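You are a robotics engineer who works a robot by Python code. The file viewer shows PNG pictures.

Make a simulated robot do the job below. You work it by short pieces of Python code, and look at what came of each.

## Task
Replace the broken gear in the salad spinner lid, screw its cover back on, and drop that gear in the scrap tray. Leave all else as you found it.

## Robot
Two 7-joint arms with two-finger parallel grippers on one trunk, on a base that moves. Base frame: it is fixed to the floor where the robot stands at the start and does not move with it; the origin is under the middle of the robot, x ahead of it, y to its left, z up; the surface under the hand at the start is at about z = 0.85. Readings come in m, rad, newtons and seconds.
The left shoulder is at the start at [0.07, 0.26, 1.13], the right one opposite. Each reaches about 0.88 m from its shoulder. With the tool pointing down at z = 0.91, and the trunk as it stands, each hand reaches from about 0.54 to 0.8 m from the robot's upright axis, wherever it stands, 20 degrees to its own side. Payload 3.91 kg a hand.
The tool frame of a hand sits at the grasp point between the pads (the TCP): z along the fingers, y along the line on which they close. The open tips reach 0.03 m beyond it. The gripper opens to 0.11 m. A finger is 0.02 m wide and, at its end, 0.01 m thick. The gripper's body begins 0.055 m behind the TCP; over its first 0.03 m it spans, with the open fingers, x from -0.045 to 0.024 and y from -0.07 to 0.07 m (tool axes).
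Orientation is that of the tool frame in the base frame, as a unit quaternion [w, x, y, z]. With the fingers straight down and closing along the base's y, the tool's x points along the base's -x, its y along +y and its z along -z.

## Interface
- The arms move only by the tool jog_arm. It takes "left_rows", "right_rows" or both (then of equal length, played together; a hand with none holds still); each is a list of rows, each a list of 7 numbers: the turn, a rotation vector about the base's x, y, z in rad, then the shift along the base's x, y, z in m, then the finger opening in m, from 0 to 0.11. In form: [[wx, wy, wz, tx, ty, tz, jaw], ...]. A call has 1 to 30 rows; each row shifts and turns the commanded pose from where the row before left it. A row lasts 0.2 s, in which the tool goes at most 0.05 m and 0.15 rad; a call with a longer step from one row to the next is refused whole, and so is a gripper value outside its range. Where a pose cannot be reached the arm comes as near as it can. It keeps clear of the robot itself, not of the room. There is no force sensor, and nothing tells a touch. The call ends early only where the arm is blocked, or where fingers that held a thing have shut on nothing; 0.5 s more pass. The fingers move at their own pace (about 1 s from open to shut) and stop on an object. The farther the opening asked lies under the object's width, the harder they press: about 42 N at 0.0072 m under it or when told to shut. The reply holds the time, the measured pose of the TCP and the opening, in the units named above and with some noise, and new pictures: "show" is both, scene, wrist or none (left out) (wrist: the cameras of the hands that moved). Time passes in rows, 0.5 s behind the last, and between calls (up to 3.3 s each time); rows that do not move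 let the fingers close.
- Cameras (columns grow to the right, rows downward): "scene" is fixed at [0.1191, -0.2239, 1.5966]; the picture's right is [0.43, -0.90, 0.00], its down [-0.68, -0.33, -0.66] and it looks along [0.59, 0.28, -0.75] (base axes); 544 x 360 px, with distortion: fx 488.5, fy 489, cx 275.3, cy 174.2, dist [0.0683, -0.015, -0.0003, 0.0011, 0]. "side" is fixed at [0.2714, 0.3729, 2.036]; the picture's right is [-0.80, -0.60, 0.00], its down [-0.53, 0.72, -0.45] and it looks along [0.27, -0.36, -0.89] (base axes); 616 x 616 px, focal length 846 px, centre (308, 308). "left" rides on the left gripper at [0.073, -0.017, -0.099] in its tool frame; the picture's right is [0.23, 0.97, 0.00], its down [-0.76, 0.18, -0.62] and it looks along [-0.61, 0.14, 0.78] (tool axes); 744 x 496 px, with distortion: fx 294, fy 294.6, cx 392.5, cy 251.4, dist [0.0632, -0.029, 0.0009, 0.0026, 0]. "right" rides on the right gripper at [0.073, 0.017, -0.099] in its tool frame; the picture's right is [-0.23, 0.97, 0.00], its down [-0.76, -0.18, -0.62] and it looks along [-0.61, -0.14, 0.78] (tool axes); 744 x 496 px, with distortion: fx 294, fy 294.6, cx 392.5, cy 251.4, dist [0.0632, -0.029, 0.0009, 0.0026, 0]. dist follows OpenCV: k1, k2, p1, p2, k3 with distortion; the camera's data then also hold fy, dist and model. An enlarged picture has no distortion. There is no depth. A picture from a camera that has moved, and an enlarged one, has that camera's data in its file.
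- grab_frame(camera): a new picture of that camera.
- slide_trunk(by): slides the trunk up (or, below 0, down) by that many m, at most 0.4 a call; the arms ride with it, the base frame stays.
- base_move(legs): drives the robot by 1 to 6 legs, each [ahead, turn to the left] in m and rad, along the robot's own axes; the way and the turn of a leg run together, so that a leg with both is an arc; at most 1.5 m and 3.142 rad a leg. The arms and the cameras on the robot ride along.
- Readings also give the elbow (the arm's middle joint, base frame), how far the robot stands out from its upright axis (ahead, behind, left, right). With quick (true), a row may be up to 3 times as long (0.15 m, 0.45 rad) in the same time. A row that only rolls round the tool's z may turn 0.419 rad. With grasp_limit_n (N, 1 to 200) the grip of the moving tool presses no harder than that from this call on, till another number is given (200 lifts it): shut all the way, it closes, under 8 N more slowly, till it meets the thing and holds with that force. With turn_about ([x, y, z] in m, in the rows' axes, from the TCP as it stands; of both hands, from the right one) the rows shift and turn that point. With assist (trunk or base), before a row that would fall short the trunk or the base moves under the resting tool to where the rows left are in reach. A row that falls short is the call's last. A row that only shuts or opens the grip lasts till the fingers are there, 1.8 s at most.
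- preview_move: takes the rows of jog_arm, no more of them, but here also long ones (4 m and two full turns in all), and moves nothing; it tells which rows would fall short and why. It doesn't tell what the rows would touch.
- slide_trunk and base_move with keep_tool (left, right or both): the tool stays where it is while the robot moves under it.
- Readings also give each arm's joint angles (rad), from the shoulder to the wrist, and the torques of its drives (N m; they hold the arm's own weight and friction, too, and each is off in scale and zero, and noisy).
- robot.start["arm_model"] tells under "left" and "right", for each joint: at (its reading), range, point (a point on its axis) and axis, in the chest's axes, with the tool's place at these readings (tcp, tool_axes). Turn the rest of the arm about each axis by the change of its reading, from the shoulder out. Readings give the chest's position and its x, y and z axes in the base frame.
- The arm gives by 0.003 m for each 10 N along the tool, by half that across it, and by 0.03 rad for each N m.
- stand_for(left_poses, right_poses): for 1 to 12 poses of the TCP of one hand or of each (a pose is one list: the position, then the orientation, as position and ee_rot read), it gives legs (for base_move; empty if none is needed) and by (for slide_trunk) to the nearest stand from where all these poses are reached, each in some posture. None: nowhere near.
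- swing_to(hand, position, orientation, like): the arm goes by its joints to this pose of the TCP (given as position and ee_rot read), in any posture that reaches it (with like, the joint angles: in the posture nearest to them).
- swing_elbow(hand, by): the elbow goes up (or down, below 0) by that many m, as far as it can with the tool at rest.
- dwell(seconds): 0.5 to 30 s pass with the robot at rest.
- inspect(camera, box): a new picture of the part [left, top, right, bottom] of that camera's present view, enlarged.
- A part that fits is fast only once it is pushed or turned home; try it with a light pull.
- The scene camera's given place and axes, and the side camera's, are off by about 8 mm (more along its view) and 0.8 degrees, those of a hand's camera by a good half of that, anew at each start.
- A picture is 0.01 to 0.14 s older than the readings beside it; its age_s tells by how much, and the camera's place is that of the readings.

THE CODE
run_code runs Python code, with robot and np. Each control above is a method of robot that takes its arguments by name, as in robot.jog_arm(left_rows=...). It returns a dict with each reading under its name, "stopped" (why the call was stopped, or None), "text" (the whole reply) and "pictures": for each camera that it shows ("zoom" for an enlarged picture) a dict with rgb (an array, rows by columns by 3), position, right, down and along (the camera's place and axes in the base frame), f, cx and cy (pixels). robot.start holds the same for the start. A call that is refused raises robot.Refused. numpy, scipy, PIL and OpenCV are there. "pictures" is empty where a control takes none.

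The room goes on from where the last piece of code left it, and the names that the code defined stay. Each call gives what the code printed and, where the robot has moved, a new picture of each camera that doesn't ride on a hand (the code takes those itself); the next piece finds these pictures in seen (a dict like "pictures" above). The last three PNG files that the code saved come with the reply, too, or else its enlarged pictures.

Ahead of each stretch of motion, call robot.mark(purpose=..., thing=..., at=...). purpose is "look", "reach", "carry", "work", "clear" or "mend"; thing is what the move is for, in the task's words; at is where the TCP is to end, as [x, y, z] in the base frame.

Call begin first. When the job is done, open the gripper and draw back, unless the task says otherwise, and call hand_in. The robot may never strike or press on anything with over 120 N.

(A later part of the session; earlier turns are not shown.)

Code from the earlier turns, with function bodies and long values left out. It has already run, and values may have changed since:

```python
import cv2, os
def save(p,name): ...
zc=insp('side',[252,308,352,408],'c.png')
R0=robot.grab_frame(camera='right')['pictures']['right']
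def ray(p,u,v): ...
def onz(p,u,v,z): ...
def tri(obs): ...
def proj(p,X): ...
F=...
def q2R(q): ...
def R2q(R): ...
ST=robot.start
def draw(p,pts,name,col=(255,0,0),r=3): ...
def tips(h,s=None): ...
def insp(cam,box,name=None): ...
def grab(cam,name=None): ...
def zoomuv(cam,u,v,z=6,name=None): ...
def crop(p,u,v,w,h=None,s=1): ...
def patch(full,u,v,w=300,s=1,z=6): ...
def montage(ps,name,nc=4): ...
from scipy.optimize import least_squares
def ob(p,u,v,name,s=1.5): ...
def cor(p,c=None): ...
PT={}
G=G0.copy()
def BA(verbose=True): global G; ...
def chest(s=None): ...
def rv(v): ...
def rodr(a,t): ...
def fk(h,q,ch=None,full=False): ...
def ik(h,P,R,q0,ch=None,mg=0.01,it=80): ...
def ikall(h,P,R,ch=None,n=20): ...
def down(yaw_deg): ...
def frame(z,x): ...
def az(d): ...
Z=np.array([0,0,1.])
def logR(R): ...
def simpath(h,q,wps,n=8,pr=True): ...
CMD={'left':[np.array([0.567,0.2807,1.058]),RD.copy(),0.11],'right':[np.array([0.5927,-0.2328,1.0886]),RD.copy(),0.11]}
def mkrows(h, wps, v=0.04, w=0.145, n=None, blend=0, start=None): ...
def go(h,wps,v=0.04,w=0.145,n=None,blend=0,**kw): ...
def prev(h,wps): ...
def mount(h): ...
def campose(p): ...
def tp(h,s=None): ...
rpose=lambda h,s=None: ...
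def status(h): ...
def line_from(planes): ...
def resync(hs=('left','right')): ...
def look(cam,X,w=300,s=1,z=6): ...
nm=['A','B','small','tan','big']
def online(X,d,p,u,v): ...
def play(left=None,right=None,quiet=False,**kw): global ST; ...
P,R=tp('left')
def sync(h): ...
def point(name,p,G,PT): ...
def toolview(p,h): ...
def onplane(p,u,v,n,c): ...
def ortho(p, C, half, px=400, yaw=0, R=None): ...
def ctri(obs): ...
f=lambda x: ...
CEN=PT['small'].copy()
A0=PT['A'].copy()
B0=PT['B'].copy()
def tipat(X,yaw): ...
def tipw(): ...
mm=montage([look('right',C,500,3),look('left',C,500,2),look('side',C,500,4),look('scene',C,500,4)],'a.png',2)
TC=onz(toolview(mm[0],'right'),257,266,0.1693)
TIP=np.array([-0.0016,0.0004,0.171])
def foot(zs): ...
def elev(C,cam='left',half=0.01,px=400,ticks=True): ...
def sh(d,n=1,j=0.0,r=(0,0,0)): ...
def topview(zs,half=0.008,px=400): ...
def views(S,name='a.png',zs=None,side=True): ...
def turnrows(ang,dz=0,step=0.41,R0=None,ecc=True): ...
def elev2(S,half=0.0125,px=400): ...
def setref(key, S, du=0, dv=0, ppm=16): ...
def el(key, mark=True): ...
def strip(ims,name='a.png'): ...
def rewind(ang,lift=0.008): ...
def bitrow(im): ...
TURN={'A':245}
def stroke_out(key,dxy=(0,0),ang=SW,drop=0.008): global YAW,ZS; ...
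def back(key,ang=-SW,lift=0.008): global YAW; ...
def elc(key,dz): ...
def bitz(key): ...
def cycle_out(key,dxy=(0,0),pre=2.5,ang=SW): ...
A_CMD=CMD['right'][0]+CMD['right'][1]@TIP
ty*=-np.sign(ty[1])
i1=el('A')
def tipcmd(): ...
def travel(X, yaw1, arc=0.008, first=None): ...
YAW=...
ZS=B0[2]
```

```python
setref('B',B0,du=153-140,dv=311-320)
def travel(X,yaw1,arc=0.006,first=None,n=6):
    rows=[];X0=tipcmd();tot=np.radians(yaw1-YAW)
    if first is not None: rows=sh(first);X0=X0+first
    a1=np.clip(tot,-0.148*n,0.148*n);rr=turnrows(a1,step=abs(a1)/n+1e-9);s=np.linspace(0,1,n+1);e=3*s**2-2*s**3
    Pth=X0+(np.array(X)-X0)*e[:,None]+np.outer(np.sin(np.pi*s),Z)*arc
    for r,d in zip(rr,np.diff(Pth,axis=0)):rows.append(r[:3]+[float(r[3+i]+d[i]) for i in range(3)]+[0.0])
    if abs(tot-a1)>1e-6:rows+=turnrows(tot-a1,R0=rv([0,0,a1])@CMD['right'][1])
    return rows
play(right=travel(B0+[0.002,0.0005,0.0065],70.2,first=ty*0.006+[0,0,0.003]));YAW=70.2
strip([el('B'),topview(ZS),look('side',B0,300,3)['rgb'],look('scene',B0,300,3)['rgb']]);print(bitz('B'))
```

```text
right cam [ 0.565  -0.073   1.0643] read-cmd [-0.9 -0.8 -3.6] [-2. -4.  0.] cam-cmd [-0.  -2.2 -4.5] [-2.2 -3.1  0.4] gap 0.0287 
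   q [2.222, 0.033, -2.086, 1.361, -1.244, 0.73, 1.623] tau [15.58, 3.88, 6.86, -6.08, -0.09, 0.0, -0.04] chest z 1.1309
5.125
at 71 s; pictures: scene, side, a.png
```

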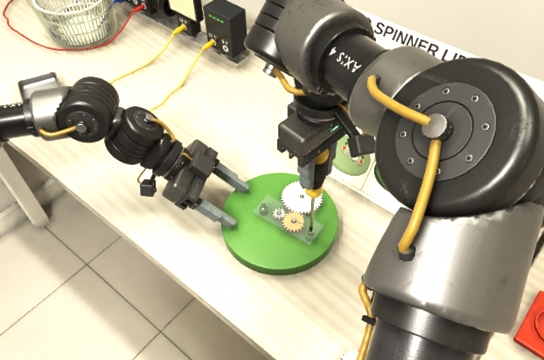

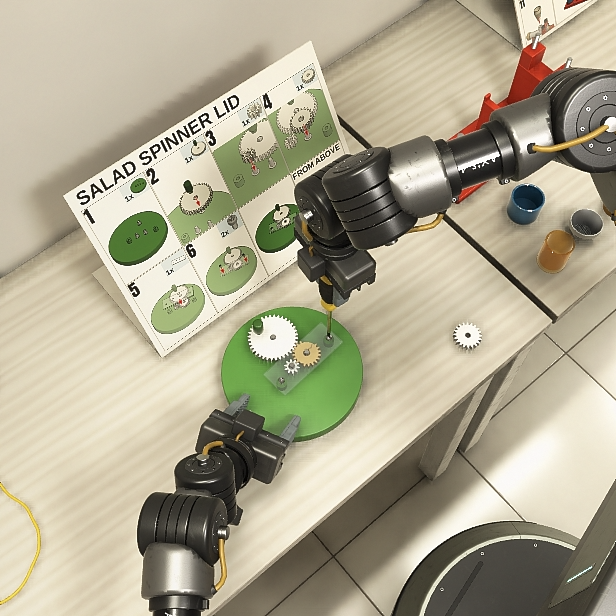

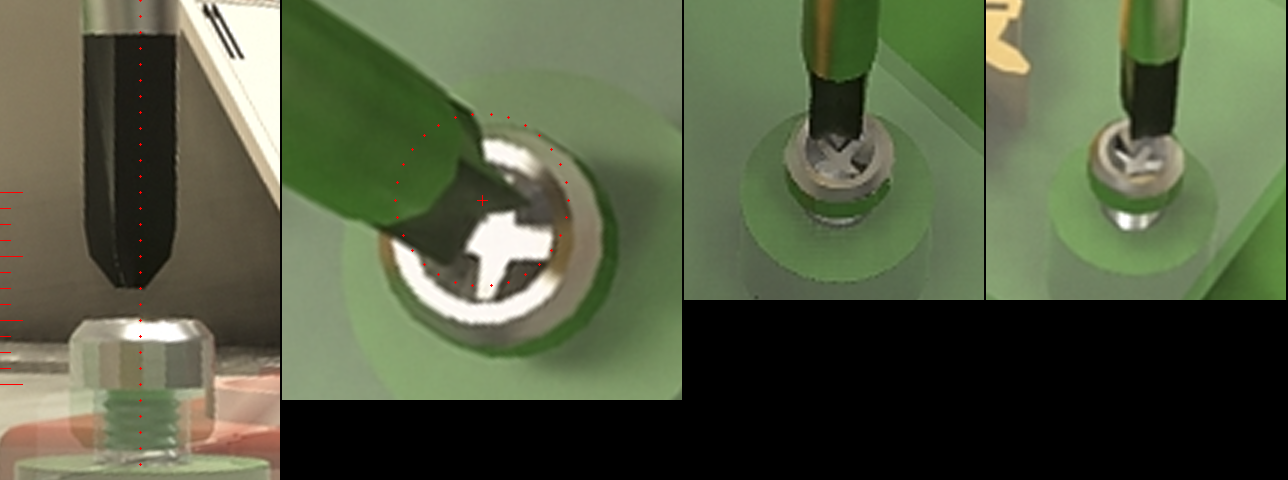

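```python
robot.mark(purpose='work',thing='right cover screw',at=(CMD['right'][0]+[-0.001,0.0004,-0.008]).tolist())
play(right=sh([-0.001,0.0004,-0.001])+sh([0,0,-0.0072],3),quiet=True);z=bitz('B');print(z,ST['right_joint torques'])
ims=[el('B')]
if abs(z)<0.5:
    play(right=turnrows(0.35,0,0.18)+turnrows(np.radians(248)-0.35,0.0005,R0=rv([0,0,0.35])@CMD['right'][1]));YAW+=248;TURN['B']=241;ZS+=0.0005
    z=bitz('B');print(z);ims.append(el('B'))
    if 0.2<z<0.9:
        ims+=back('B',lift=0.009);print(bitz('B'))
strip(ims)
```

```text
0.0625 [13.69, 1.67, 5.97, -3.99, 0.02, 0.22, 0.0]
right cam [ 0.5626 -0.0692  1.0602] read-cmd [-1.  -1.6 -1.7] [ -2. -10.  -5.] cam-cmd [-0.2 -1.3 -0.8] [ -2.8 -10.8  -3.2] gap 0.0287 
   q [2.347, -0.024, -2.344, 1.464, -0.855, 0.841, -2.485] tau [12.51, 3.25, 3.91, -5.71, -0.17, 0.3, 0.0] chest z 1.1292
0.5625
   back: q [2.224, 0.037, -2.075, 1.367, -1.253, 0.731, 2.131] tau [15.54, 3.14, 7.34, -6.09]
7.625
at 79 s; pictures: scene, side, a.png
```

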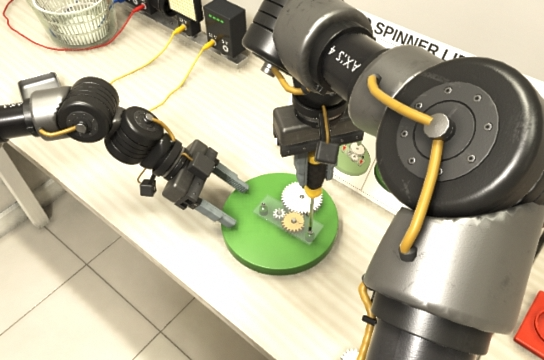

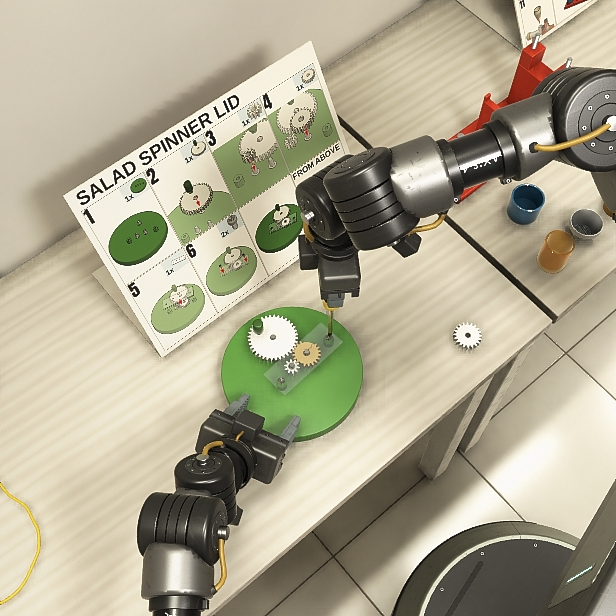

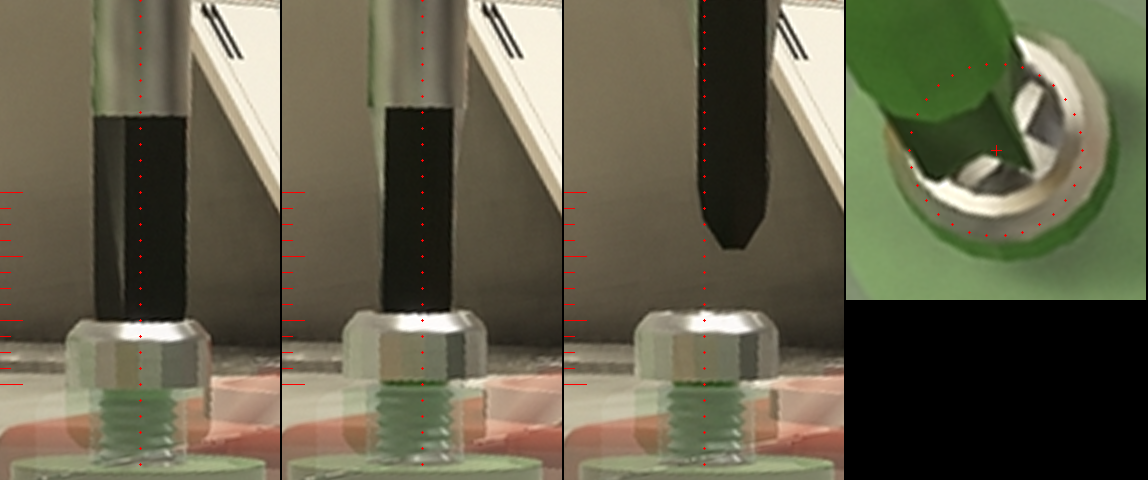

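```python
def ringoff(zs,half=0.008,px=320):
    C=foot(zs);p=look('right',C,400,1);im=ortho(p,C,half,px);s=px/2/half
    f=cv2.GaussianBlur(im.astype(np.float32),(0,0),1);met=np.clip((f[...,0]/(f[...,1]+1)-0.93)/0.07,-1,1)
    dv=(C-cor(p)['position'])[:2];dv/=np.linalg.norm(dv);mask=np.ones((px,px),np.uint8)
    cv2.line(mask,(px//2,px//2),(int(px/2-dv[1]*px),int(px/2-dv[0]*px)),0,int(0.0068*s));met*=mask
    g=np.arange(-110,111);r=np.hypot(*np.meshgrid(g,g))/s;K=((r>0.0033)&(r<0.0044))*1.0-((r>0.0044)&(r<0.0053))*1.0
    sc=cv2.filter2D(met,-1,K.astype(np.float32),borderType=cv2.BORDER_REPLICATE);w=80;sub=sc[px//2-w:px//2+w,px//2-w:px//2+w]
    v,u=np.array(np.unravel_index(sub.argmax(),sub.shape))-w
    e=np.array([-v/s,-u/s])+dv*0.00035
    for t in np.linspace(0,2*np.pi,30,endpoint=False):cv2.circle(im,(int(px/2-e[1]*s+0.00345*s*np.cos(t)),int(px/2-e[0]*s+0.00345*s*np.sin(t))),1,(0,60,255),-1)
    cv2.drawMarker(im,(px//2,px//2),(255,0,0),cv2.MARKER_CROSS,10,1)
    return e,im
e,im=ringoff(ZS);print(e*1e3)
PR,RR=tp('right');T=PR+RR@TIP
now=look('right',T,300,2);old=crop(mm[0],*proj(toolview(mm[0],'right'),TIP),450,450,2/3)
strip([im,now['rgb'],old['rgb'],look('scene',B0,300,3)['rgb']])
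```

```text
[1.1042 0.0732]
at 79 s; pictures: a.png
```

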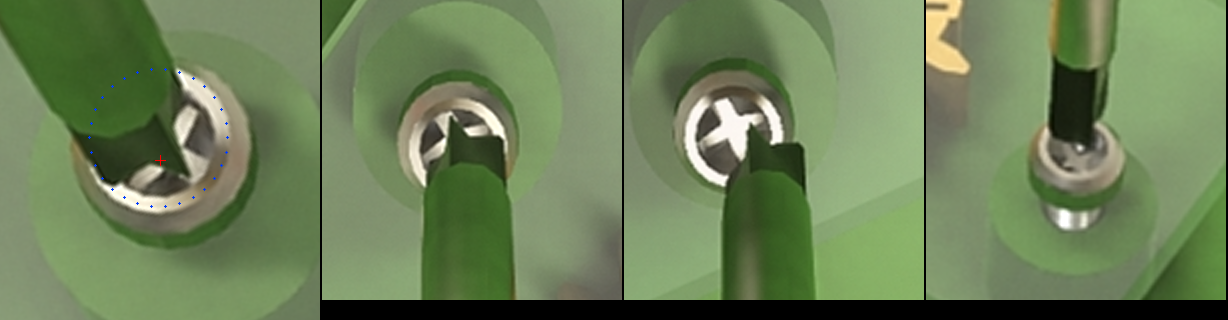

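```python
TC[0]+=0.0005;TIP[0]+=0.0005
def hover_off(key,seat):
    z1=bitz(key);assert 2.5<z1-seat<10,(seat,z1)
    e,im=ringoff(tipw()[2]-(z1-seat-3.1)*1e-3);assert np.linalg.norm(e)<0.003,e
    return z1,e,im
seat=0.56;ims=[]
for k in range(5):
    z1,e,im=hover_off('B',seat)
    i2=stroke_out('B',e*0.7,drop=(z1-seat+2.8)*1e-3);z2=bitz('B');print('   seat %.2f hover %.2f now %.2f'%(seat,z1,z2),e*1e3)
    ims.append(np.vstack([i2,im[20:300,20:300]]));dz=z2-seat;seat=z2
    if not 0.35<dz<0.85 or k==4:break
    back('B',lift=0.009)
strip([cv2.resize(i,None,fx=0.75,fy=0.75,interpolation=cv2.INTER_AREA) for i in ims])
```

```text
B turned 511 bit row 97 tau [12.26, 2.97, 3.62, -4.82, -0.02, 0.04, 0.04] gap 0.0287
   seat 0.56 hover 7.62 now 1.19 [1.4044 0.3728]
   back: q [2.229, 0.033, -2.091, 1.363, -1.236, 0.742, 2.131] tau [15.55, 3.05, 7.04, -5.92]
B turned 781 bit row 87 tau [11.22, 2.81, 3.8, -3.81, 0.12, 0.31, -0.03] gap 0.0287
   seat 1.19 hover 6.81 now 1.81 [-0.1462 -0.1762]
   back: q [2.232, 0.03, -2.096, 1.363, -1.23, 0.745, 2.135] tau [14.44, 4.44, 7.05, -5.69]
B turned 1051 bit row 78 tau [11.84, 2.93, 3.78, -5.19, 0.19, 0.24, 0.06] gap 0.0287
   seat 1.81 hover 6.88 now 2.38 [-0.3466 -0.3255]
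   back: q [2.227, 0.031, -2.082, 1.356, -1.251, 0.74, 2.121] tau [14.94, 4.33, 7.43, -5.37]
B turned 1321 bit row 68 tau [12.07, 2.17, 4.58, -3.88, 0.12, 0.47, -0.01] gap 0.0287
   seat 2.38 hover 8.94 now 3.00 [-0.6457  0.1729]
   back: q [2.236, 0.031, -2.096, 1.368, -1.232, 0.745, 2.136] tau [14.39, 4.23, 6.99, -5.79]
B turned 1591 bit row 63 tau [11.75, 2.58, 4.65, -4.56, 0.36, 0.28, -0.06] gap 0.0287
   seat 3.00 hover 8.75 now 3.31 [0.056  0.6198]
at 109 s; pictures: scene, side, a.png
```

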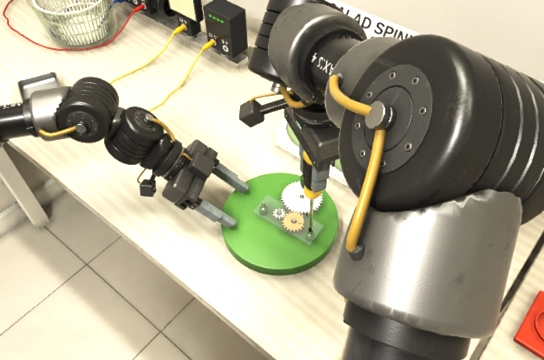

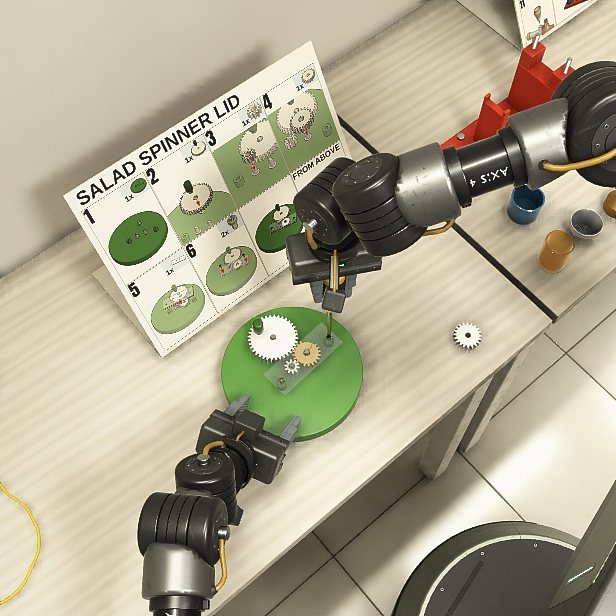

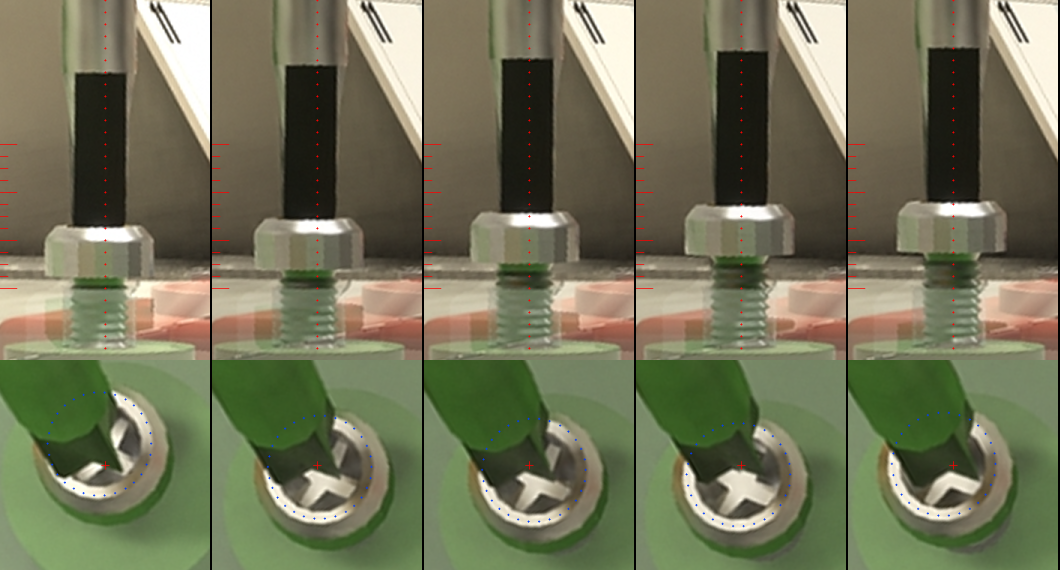

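```python
B_CMD=tipcmd();print(B_CMD-B0,YAW)
ty=CMD['right'][1][:,1].copy();ty*=-np.sign(ty[1])
robot.mark(purpose='clear',thing='right cover screw',at=(CMD['right'][0]+ty*0.006+[0,0,0.007]).tolist())
play(right=sh(ty*0.0035+[0,0,0.002],2)+sh(ty*0.002+[0,0,0.0045],3))
strip([el('B'),el('A'),topview(ZS,0.008,300),look('scene',B0,300,3)['rgb']])
```

```text
[0.0008 0.001  0.0027] 318.2
right cam [ 0.5577 -0.0726  1.066 ] read-cmd [-2.3 -0.4 -4.3] [ 1.  4. -5.] cam-cmd [-1.6 -0.3 -5.5] [ 2.2  5.5 -4.3] gap 0.0287 
   q [2.351, -0.009, -2.323, 1.468, -0.89, 0.853, -2.506] tau [13.75, 4.68, 4.72, -7.11, -0.09, -0.02, 0.0] chest z 1.1303
at 111 s; pictures: scene, side, a.png
```

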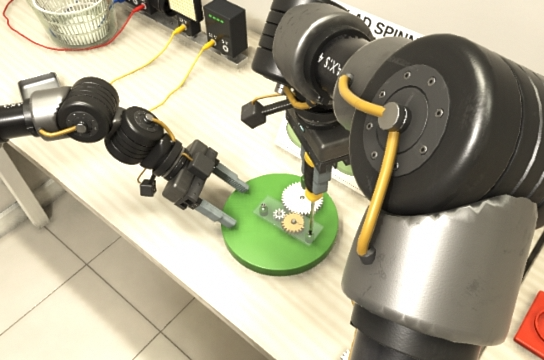

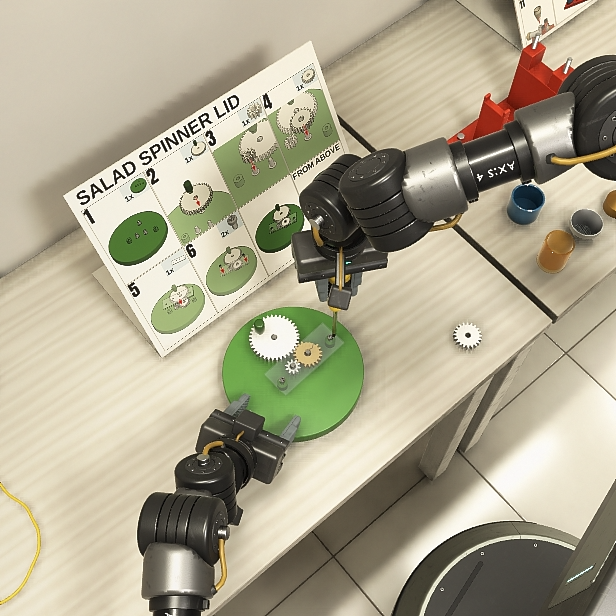

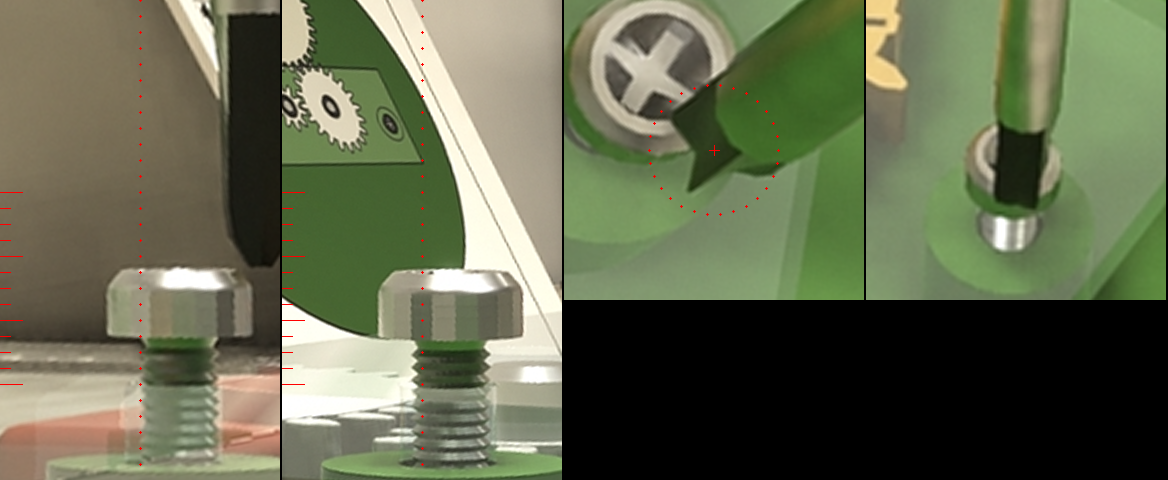

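```python
m4=montage([look('side',PT[n],240,3) for n in nm]+[look('scene',PT[n],240,3) for n in nm],'a.png',5)
print(m4[0]['position'],m4[5]['position'],m4[5]['along'])
print(onz(cor(R0),247,188,0.855),onz(cor(R0),218,97,0.855),onz(cor(R0),342,181,0.85),onz(cor(R0),700,183,0.85))
```

```text
[0.2714 0.3729 2.036 ] [ 0.1191 -0.2239  1.5966] [ 0.593   0.2837 -0.7535]
[ 0.6387 -0.4324  0.855 ] [ 0.5422 -0.4077  0.855 ] [ 0.6574 -0.3169  0.85  ] [0.7588 0.0992 0.85  ]
at 111 s; pictures: a.png
```

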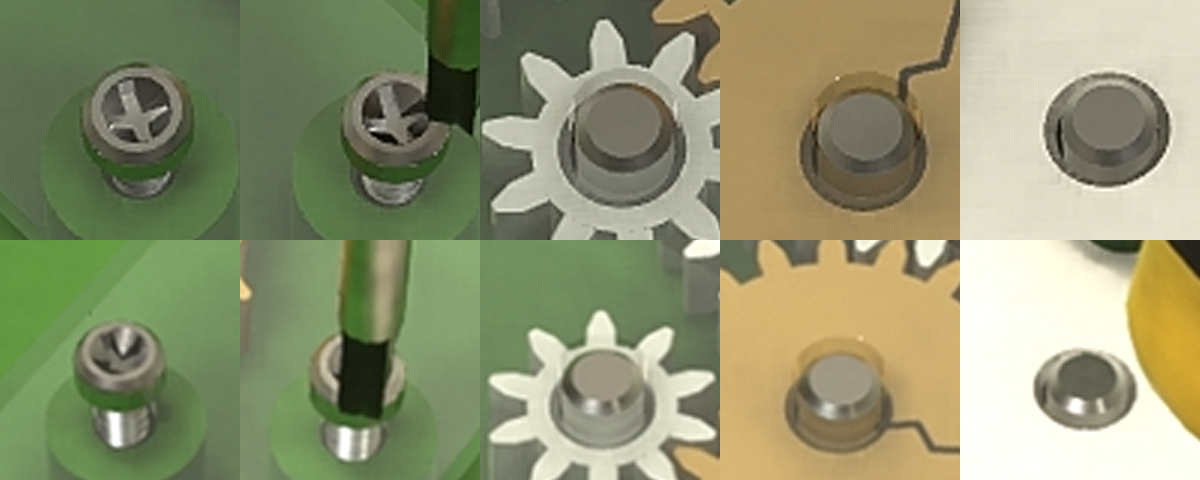

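```python
th0=np.arctan2(*(A0-B0)[[1,0]])-np.pi/2
LP={n:rv([0,0,-th0])@(PT[n]-[CEN[0],CEN[1],0]) for n in nm}
for k,z in(('c1',0.8872),('c2',0.8845),('c3',0.8845),('c4',0.8872)):LP[k]=rv([0,0,-th0])@(onz(cor(zc),F[k][0][1],F[k][0][2],z)-[CEN[0],CEN[1],0])
print(np.degrees(th0),LP)
LID=np.array([CEN[0],CEN[1],th0])
def lid(p,L=None):
    L=LID if L is None else L;p=LP[p] if isinstance(p,str) else np.array(p,float)
    return rv([0,0,L[2]])@p+[L[0],L[1],0]
def fitlid(obs):
    global LID
    s=least_squares(lambda L:np.concatenate([(onz(cor(p),u,v,lid(n)[2])-lid(n,L))[:2]*1e3 for p,u,v,n in obs]),LID);print('lid moved',(s.x-LID)*[1e3,1e3,57.3],'res',np.round(s.fun,1));LID=s.x
fitlid([(m4[2],623,121,'small'),(m4[3],866,127,'tan'),(m4[4],1109,118,'big'),(m4[7],602,374,'small'),(m4[8],843,378,'tan'),(m4[9],1088,376,'big')])
RC=frame(-Z,az(90+np.degrees(LID[2])));PC=lid([-0.004,0.033,0.911]);print(PC)
PARK=np.array([0.57,-0.31,1.16])
prev('left',[(PC+[0,0,0.02],RC),(PC,RC),(PC+[0,0,0.04],RC),(PC+[0,0.21,-0.03],RC)]);prev('right',[(PARK,CMD['right'][1])])
robot.mark(purpose='reach',thing='cover',at=PC.tolist())
rr=mkrows('right',[(CMD['right'][0]+ty*0.008+[0,0,0.004],None,0,0.01),(CMD['right'][0]+[0,-0.06,0.05],None,0),(PARK,None,0)],blend=0.7)
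rl=[[0]*6+[0.07]]*2+mkrows('left',[(CMD['left'][0]+[0,0,0.025],None,0.07,0.015),(PC+[0,0,0.03],RC,0.056),(PC+[0,0,0.016],RC,0.056,0.01)],blend=0.7)
play(left=rl,right=rr)
def fingers(h,s=None,z=0.03):
    P,R=tp(h,s);g=(s or ST)[h+'_finger_gap']/2
    return [P+R@np.array([x,sg*g,z]) for x in(-.01,.01) for sg in(-1,1)]
c1=insp('left',[240,110,550,340]);P,R=tp('left');draw(cor(c1),fingers('left',z=P[2]-0.885)+[lid(n) for n in LP],'a.png')
c2=insp('scene',[225,165,335,245]);draw(cor(c2),fingers('left')+[lid(n) for n in LP],'b.png')
```

```text
-8.84519716224293 {'A': array([-0.008 ,  0.0289,  0.8915]), 'B': array([-0.008 , -0.0688,  0.8913]), 'small': array([0.    , 0.    , 0.8865]), 'tan': array([ 0.0001, -0.0304,  0.8864]), 'big': array([ 0.0536, -0.0129,  0.8831]), 'c1': array([0.0184, 0.0402, 0.8872]), 'c2': array([-0.0259,  0.0391,  0.8845]), 'c3': array([-0.0264, -0.0807,  0.8845]), 'c4': array([ 0.0188, -0.0797,  0.8872])}
lid moved [-1.3972 -0.9429 -0.8209] res [-0.  -0.  -0.2 -0.   0.   0.1  0.   0.2  0.1 -0.2  0.1 -0.1]
[0.5819 0.0294 0.911 ]
left hand would fall short: row 1, 2 (row 1: the arm would meet the other arm; short by 0.004 m and 0.052 rad; another posture of the arm reaches the last pose; with assist the robot looks for a place from which the rows are in reach)
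right hand would fall short: row 1 (row 1: joint 3, 7 at its end (1 is at the shoulder); short by 0.041 m and 0.0 rad; another posture of the arm reaches the last pose; with assist the robot looks for a place from which the rows are in reach)
STOPPED None
time: 113.3
left_position: [0.5722, 0.0609, 0.9321]
left_ee_rot: [0.175, 0.681, 0.696, -0.144]
left_finger_gap: 0.0633
left_joint angles: [1.644, 0.393, -1.543, 1.58, -1.18, 0.183, 1.265]
left_joint torques: [30.96, -0.04, 8.57, 1.63, 1.25, 0.06, -0.18]
left_elbow: [0.4297, 0.3736, 1.1591]
right_position: [0.565, -0.2732, 1.1439]
right_ee_rot: [0.0, 0.36, 0.933, -0.001]
right_finger_gap: 0.0287
right_joint angles: [2.52, 0.26, -2.56, 1.449, -1.068, 0.97, -3.012]
right_joint torques: [13.66, -3.58, 5.13, -7.79, 0.04, -0.04, 0.04]
right_elbow: [0.3056, -0.3415, 1.4142]
right hand out of reach, approached as far as the arm can: row 7 (row 7: joint 3, 7 at its end (1 is at the shoulder); short by 0.007 m and 0.0 rad)
left joints allow a turn about the tool's z of: [4.712, -1.745]
right joints allow a turn about the tool's z of: [6.109, 0.0]
trunk travel left (down, up): [-0.639, 0.301]
robot x, y, heading: [0.0, 0.0, 0.004]
stands out: [0.625, 0.284, 0.442, 0.419]
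chest position: [-0.0, -0.0008, 1.13]
chest axes: [[1.0, 0.0, -0.0002], [0.0, 1.0, 0.0003], [0.0002, -0.0003, 1.0]]
left cam [0.5706 0.0598 0.9316] read-cmd [-9.7 31.5  5.1] [-458.   -6.  187.] cam-cmd [-11.3  30.4   4.6] [-456.4   -5.4  186.2] gap 0.0633 
   q [1.644, 0.393, -1.543, 1.58, -1.18, 0.183, 1.265] tau [30.96, -0.04, 8.57, 1.63, 1.25, 0.06, -0.18] chest z 1.13
right cam [ 0.566  -0.2745  1.1433] read-cmd [ -5.   36.8 -16.1] [-2.  1. -7.] cam-cmd [ -4.   35.5 -16.7] [-2.5 -0.7 -4.9] gap 0.0287 
   q [2.52, 0.26, -2.56, 1.449, -1.068, 0.97, -3.012] tau [13.66, -3.58, 5.13, -7.79, 0.04, -0.04, 0.04] chest z 1.13
Traceback (most recent call last):
  File "code51", line 20, in <module>
    play(left=rl,right=rr)
    ~~~~^^^^^^^^^^^^^^^^^^
  File "code22", line 21, in play
    if not ok: raise RuntimeError('stopped')
               ^^^^^^^^^^^^^^^^^^^^^^^^^^^^^
RuntimeError: stopped
at 113 s; pictures: scene, side
```

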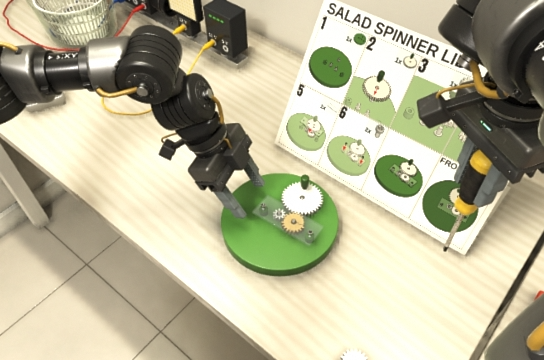

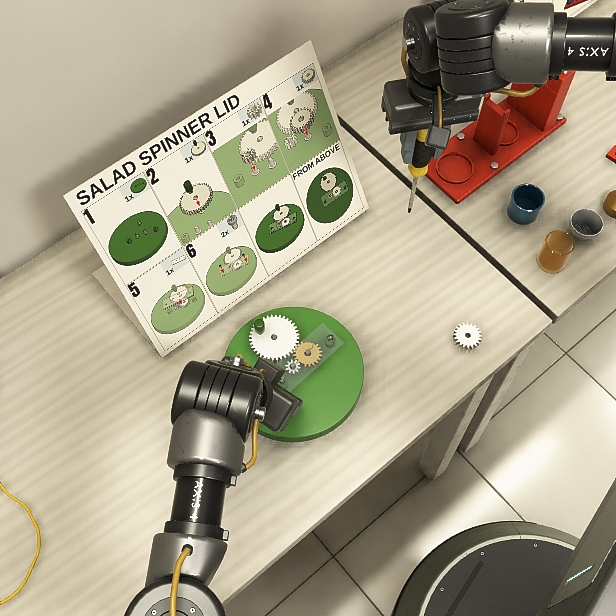

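```python
def undo(h,rows,k):
    for x in rows[k:][::-1]: CMD[h]=[CMD[h][0]-np.array(x[3:6]),rv(x[:3]).T@CMD[h][1],rows[k-1][6]]
undo('left',rl,7);undo('right',rr,7);status('left');status('right')
r=prev('left',[(PC+[0,0,0.02],RC),(PC,RC),(PC+[0,0,0.04],RC),(PC+[0,0.21,-0.03],RC)])
assert 'every' in r['text']
go('left',[(PC+[0,0,0.03],RC,0.056),(PC+[0,0,0.016],RC,0.056,0.01)],blend=0.7)
def fingers(h,s=None,z=0.03):
    P,R=tp(h,s);g=(s or ST)[h+'_finger_gap']/2
    return [P+R@np.array([x,sg*g,z]) for x in(-.01,.01) for sg in(-1,1)]
c1=insp('left',[240,110,550,340]);P,R=tp('left');draw(cor(c1),fingers('left',z=P[2]-0.885)+[lid(n) for n in LP],'a.png')
c2=insp('scene',[225,165,335,245]);draw(cor(c2),fingers('left')+[lid(n) for n in LP],'b.png')
```

```text
left cam [0.5706 0.0598 0.9316] read-cmd [ 0.8 -0.9  2.1] [-2.  4.  2.] cam-cmd [-0.8 -1.9  1.6] [-0.2  4.2  1.2] gap 0.0633 
   q [1.644, 0.393, -1.543, 1.58, -1.18, 0.183, 1.265] tau [30.96, -0.04, 8.57, 1.63, 1.25, 0.06, -0.18] chest z 1.13
right cam [ 0.566  -0.2745  1.1433] read-cmd [-2.9  1.5 -8.5] [-2.  1. -7.] cam-cmd [-1.9  0.3 -9.1] [-2.5 -0.7 -4.9] gap 0.0287 
   q [2.52, 0.26, -2.56, 1.449, -1.068, 0.97, -3.012] tau [13.66, -3.58, 5.13, -7.79, 0.04, -0.04, 0.04] chest z 1.13
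every row is in reach
left cam [0.5817 0.0271 0.9275] read-cmd [ 0.3 -1.5  0. ] [-4.  2.  3.] cam-cmd [-0.2 -2.4  0.5] [-3.5  1.2  4.2] gap 0.0574 
   q [1.904, -0.049, -2.011, 1.241, -1.241, 0.463, 1.127] tau [31.51, 2.7, 6.2, -0.88, 0.0, -0.03, -0.2] chest z 1.1283
at 116 s; pictures: scene, side, a.png, b.png
```

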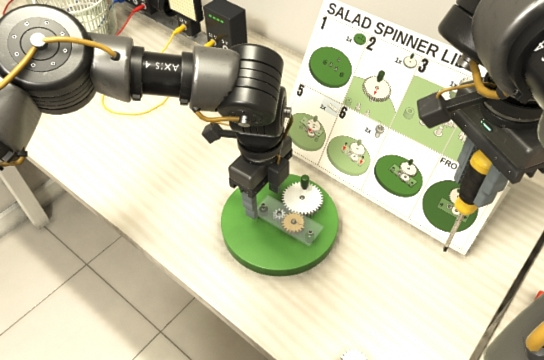

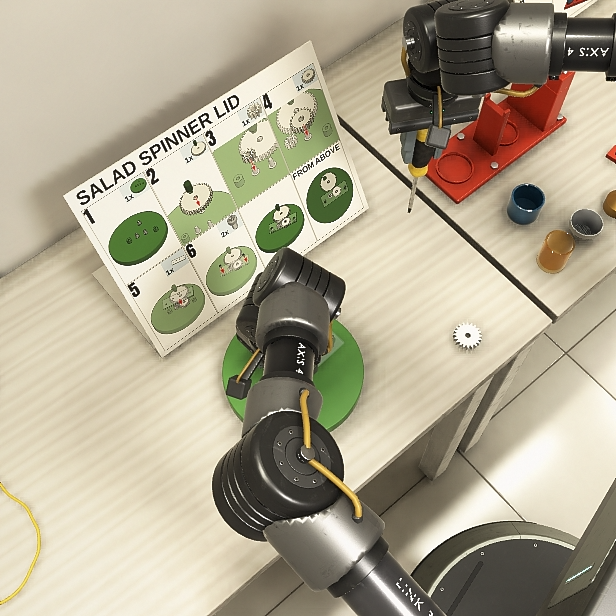

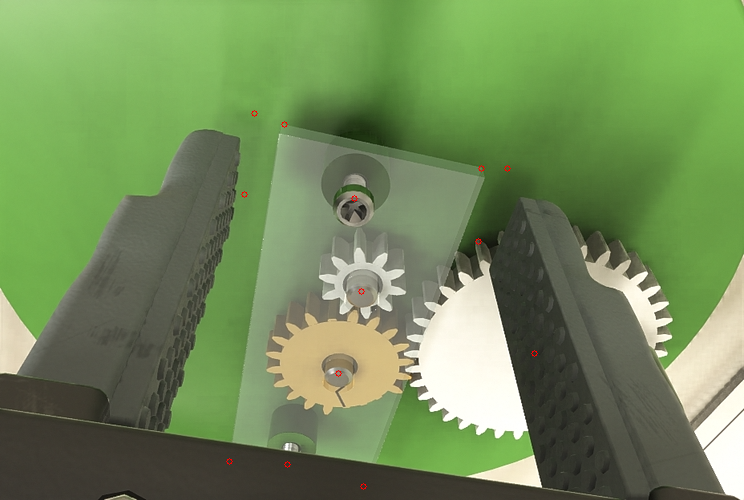

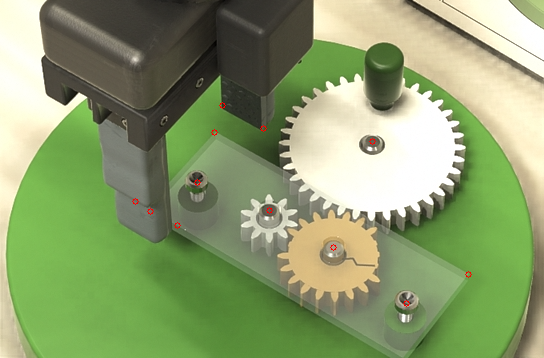

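```python
vv=az(90+np.degrees(LID[2]));uu=az(np.degrees(LID[2]))
play(left=sh(vv*0.004+[0,0,-0.005],1,0.053)+sh([0,0,-0.0105],2,0.053))
c1=insp('left',[240,110,550,340]);draw(cor(c1),[lid(n) for n in LP],'a.png')
c2=insp('scene',[232,175,323,235]);draw(cor(c2),fingers('left')+[lid(n) for n in LP],'b.png')
```

```text
left cam [0.5834 0.033  0.9114] read-cmd [ 0.7 -0.5  1.6] [-5.  3.  3.] cam-cmd [ 0.8 -0.3 -0.1] [-2.7  0.3  3.2] gap 0.0535 
   q [1.878, -0.035, -2.016, 1.251, -1.227, 0.435, 1.127] tau [31.42, 2.14, 6.28, -0.91, 0.04, -0.18, -0.19] chest z 1.1283
at 117 s; pictures: scene, side, a.png, b.png
```

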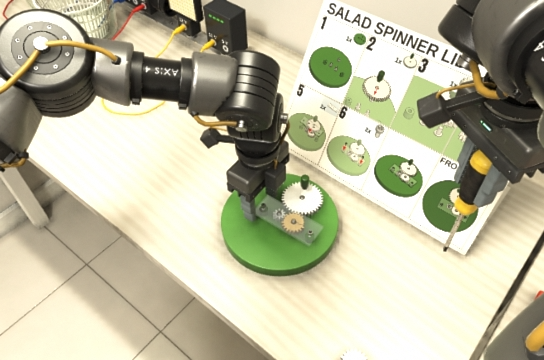

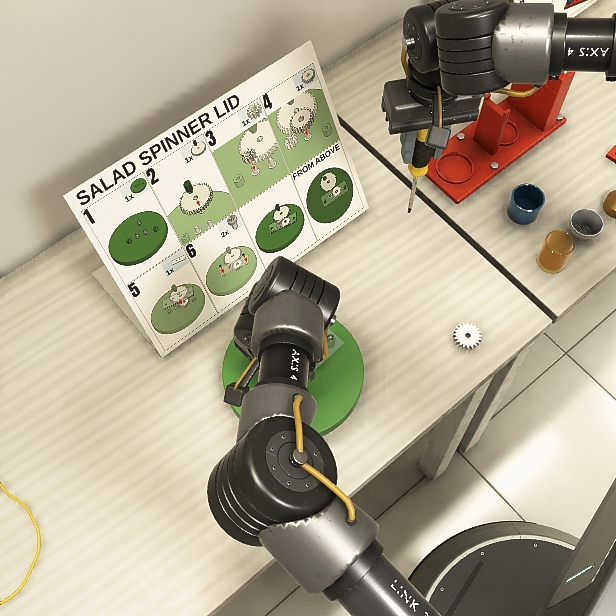

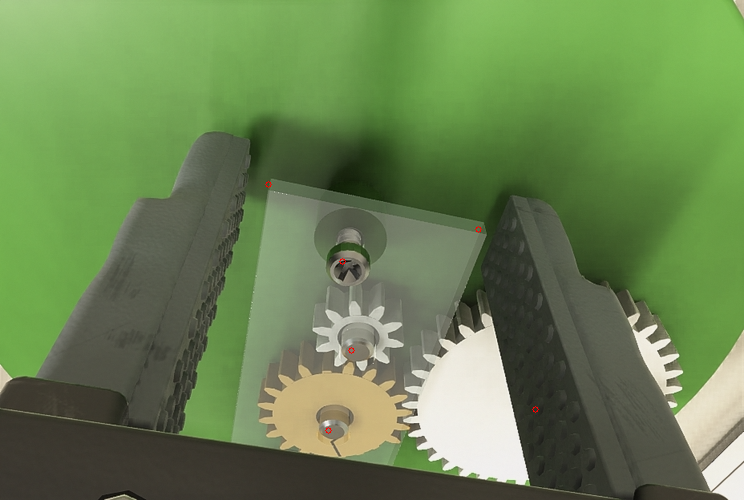

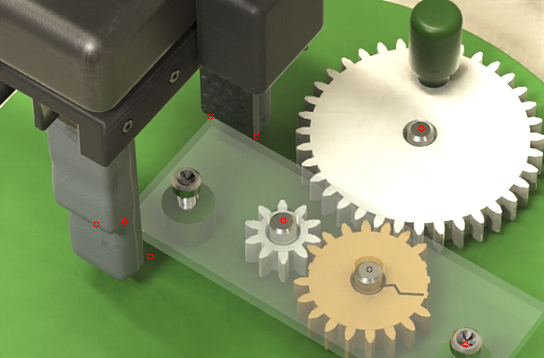

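```python
def fixpose(h,wobs,tobs=(),pr=True):
    # offset of the true hand from its camera-derived reading; wobs: (pic,u,v,world pt) by the hand camera, tobs: (pic,u,v,tool pt) by a fixed camera
    P,R=tp(h,(wobs or tobs)[0][0]['st'])
    def f(x):
        r=[];Rn=rv(x[3:])@R;Pn=P+x[:3]
        for p,u,v,X in wobs:
            o,d=ray(toolview(p,h),u,v);r.append(np.cross(Rn.T@(X-Pn)-o,d)/0.0002)
        for p,u,v,X in tobs:
            o,d=ray(cor(p),u,v);r.append(np.cross(Pn+Rn@X-o,d)/0.0005)
        return np.concatenate(r+[x[:3]/0.0012,x[3:]/0.002])
    s=least_squares(f,np.zeros(6),x_scale=1e-3)
    if pr:print('offset',np.round(s.x*1e3,1),'res',np.round(np.abs(s.fun).max(),1))
    return P+s.x[:3],rv(s.x[3:])@R
def bn(i,s=-1): return np.array([s*G[3],[-G[5],-G[4],G[4],G[5]][i],G[6]])
def inlid(X): return rv([0,0,-LID[2]])@(X-[LID[0],LID[1],0])
P,R=fixpose('left',[(c1,358,352,lid('small')),(c1,350,232,lid([-0.008,0.0289,0.883]))],[(c2,128,127,bn(0)),(c2,175,77,bn(1))])
print(inlid(P))
q=toolview(c1,'left')
for uv,z in (((271,179),0.8832),((269,191),0.8872),((481,223),0.8832),((486,235),0.8872)):print(onz(q,*uv,P[2]-z))
```

```text
offset [-1.4 -0.6 -0.  -0.4  0.1 -1. ] res 4.6
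[-0.0045  0.036   0.9114]
[ 0.003  -0.0223  0.0282]
[ 0.0024 -0.0221  0.0242]
[0.0027 0.023  0.0282]
[0.0024 0.0237 0.0242]
at 117 s; pictures: none, as the robot has not moved
```

```python
play(left=sh(-vv*0.0035+uu*0.0005,1,0.05)+[[0]*6+[0.0]],grasp_limit_n=25)
CV0=insp('left',[270,130,520,330],'a.png');CV0s=insp('scene',[232,175,335,250]);CVST=ST;CVCMD=list(CMD['left'])
robot.mark(purpose='carry',thing='cover with its screws',at=[0.57,0.24,0.88])
play(left=sh([0,0,0.006],3)+sh([0,0,0.014],2))
CV1=insp('left',[270,130,520,330],'b.png');CV1s=insp('scene',[232,175,335,250],'c.png')
```

```text
left cam [0.581  0.0303 0.9138] read-cmd [ 1.  -0.1  1.7] [-3.  3.  3.] cam-cmd [-1.5  0.4  2.3] [-1.5  0.7  4.2] gap 0.0455 
   q [1.88, -0.045, -2.014, 1.244, -1.23, 0.438, 1.129] tau [29.77, 2.13, 6.55, -0.87, 0.09, -0.06, -0.16] chest z 1.1283
left cam [0.5798 0.0291 0.9326] read-cmd [-1.6  0.9  2.5] [-3.  3.  3.] cam-cmd [-2.7 -0.7  1.1] [-1.5  1.7  1.5] gap 0.0455 
   q [1.913, -0.042, -1.998, 1.248, -1.257, 0.464, 1.124] tau [30.18, 1.84, 6.32, -1.36, 0.07, -0.1, -0.12] chest z 1.1283
at 119 s; pictures: scene, side, a.png, b.png, c.png
```

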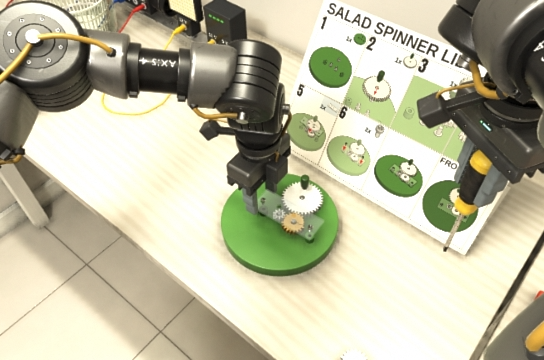

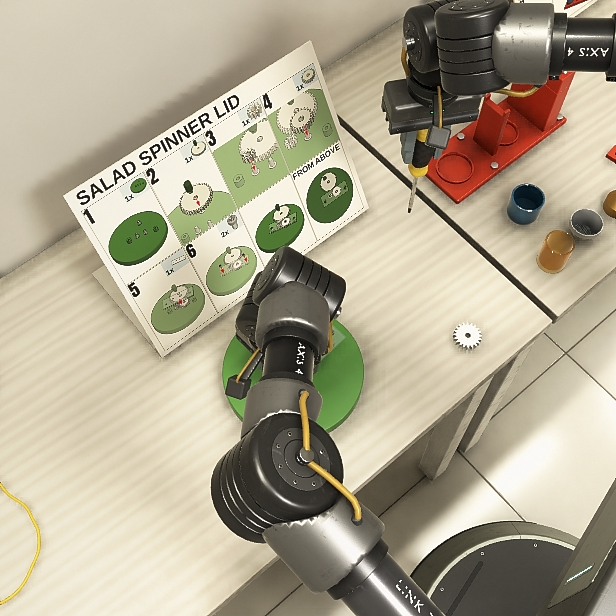

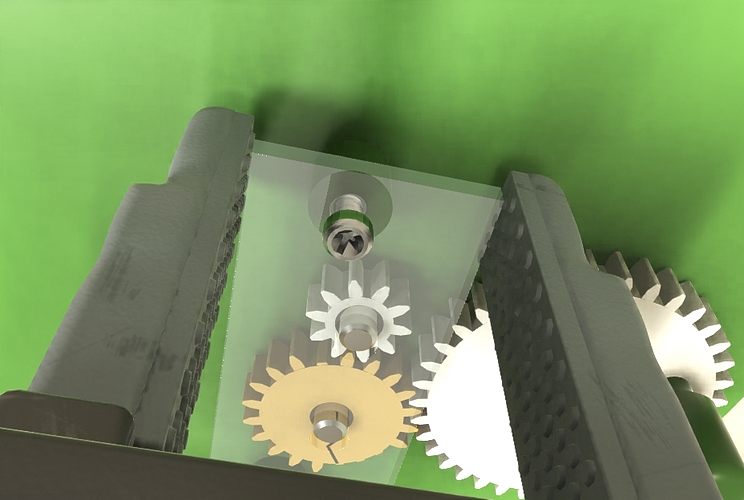

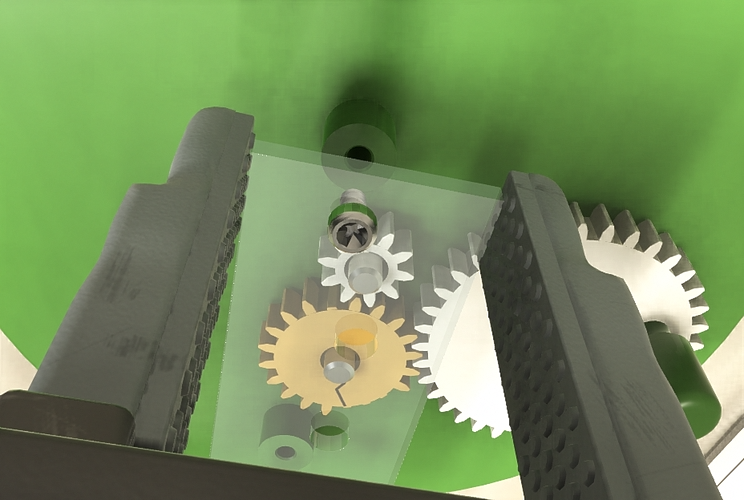

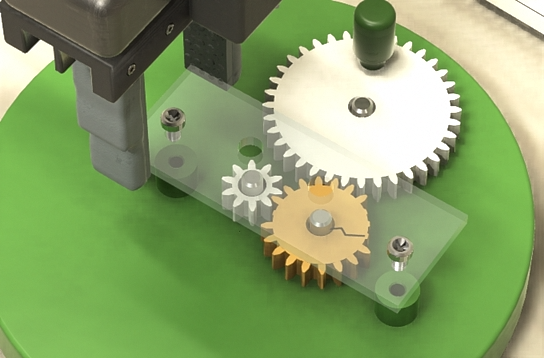

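```python
PCT=np.array([0.575,0.245,0.881])
go('left',[(PCT+[0,-0.01,0.05],RC,0),(PCT+[0,0,0.008],RC,0,0.02),(PCT,RC,0,0.003)],v=0.03,blend=0.8)
CV2=insp('left',[270,130,520,330],'a.png');CV2s=look('scene',PCT+[0,-0.05,-0.025],500,1,5);save(crop(CV2s,250,250,500,340),'b.png')
```

```text
left cam [0.5749 0.2444 0.8813] read-cmd [0.5 0.1 1.9] [-3.  3.  3.] cam-cmd [-0.1 -0.6  0.3] [-3.4  2.3  2.4] gap 0.0455 
   q [1.888, 0.45, -2.11, 1.569, -1.175, 0.288, 0.934] tau [29.92, -0.78, 7.32, -0.11, 0.18, -0.23, -0.15] chest z 1.1288
at 122 s; pictures: scene, side, a.png, b.png
```

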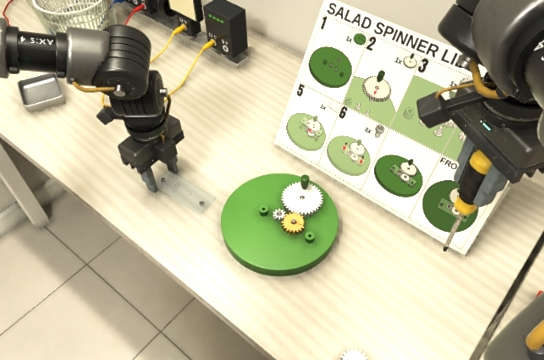

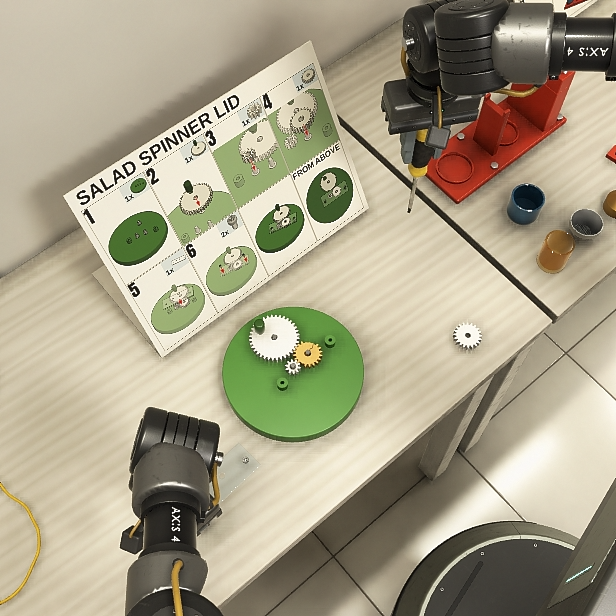

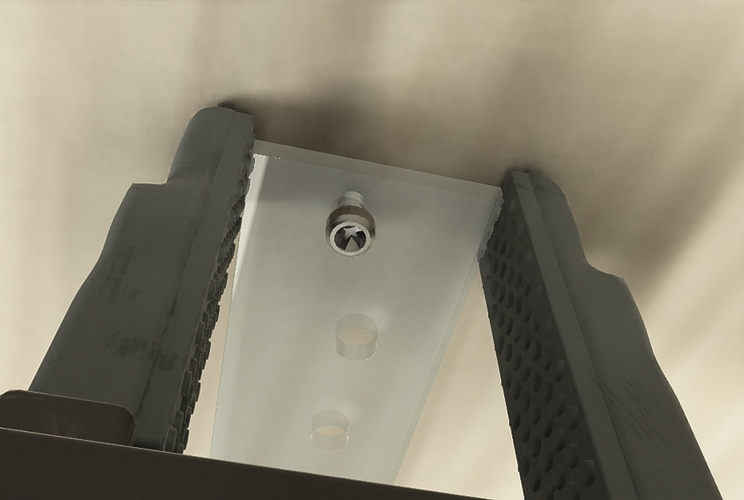

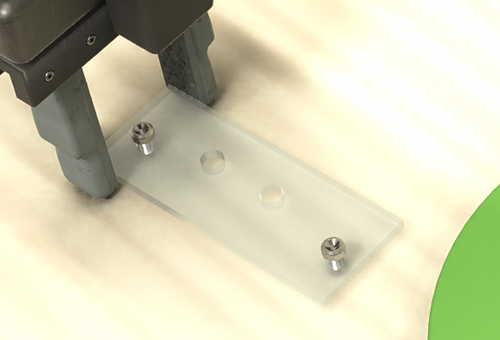

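```python
play(left=sh([0,0,-0.0022],2)+[[0]*6+[0.056]])
COVER_CMD=list(CMD['left'])
CV3=insp('left',[270,130,520,330]);CV3s=look('scene',PCT+[0,-0.05,-0.025],500,1,5)
strip([CV3['rgb'][80:420,180:560],crop(CV3s,250,250,500,340)['rgb']],'a.png')
LP['pA']=np.array([-0.008,0.0289,0.883]);LP['pB']=np.array([-0.008,-0.0688,0.883])
gs=look('side',lid([0.02,-0.02,0.882]),616,1,5.5);save(gs,'b.png')
gc=look('scene',lid([0.02,-0.02,0.882]),544,1,5.5);gc=crop(gc,272,272,544,360);save(gc,'c.png')
```

```text
left cam [0.5731 0.2428 0.8797] read-cmd [-1.4 -1.9  0.8] [-3.  3.  3.] cam-cmd [-1.9 -2.2  0.9] [-2.2  1.   1.1] gap 0.0563 
   q [1.883, 0.45, -2.11, 1.571, -1.171, 0.283, 0.935] tau [30.29, -0.42, 7.2, 0.13, 0.09, -0.16, -0.15] chest z 1.1288
at 123 s; pictures: scene, side, a.png, b.png, c.png
```

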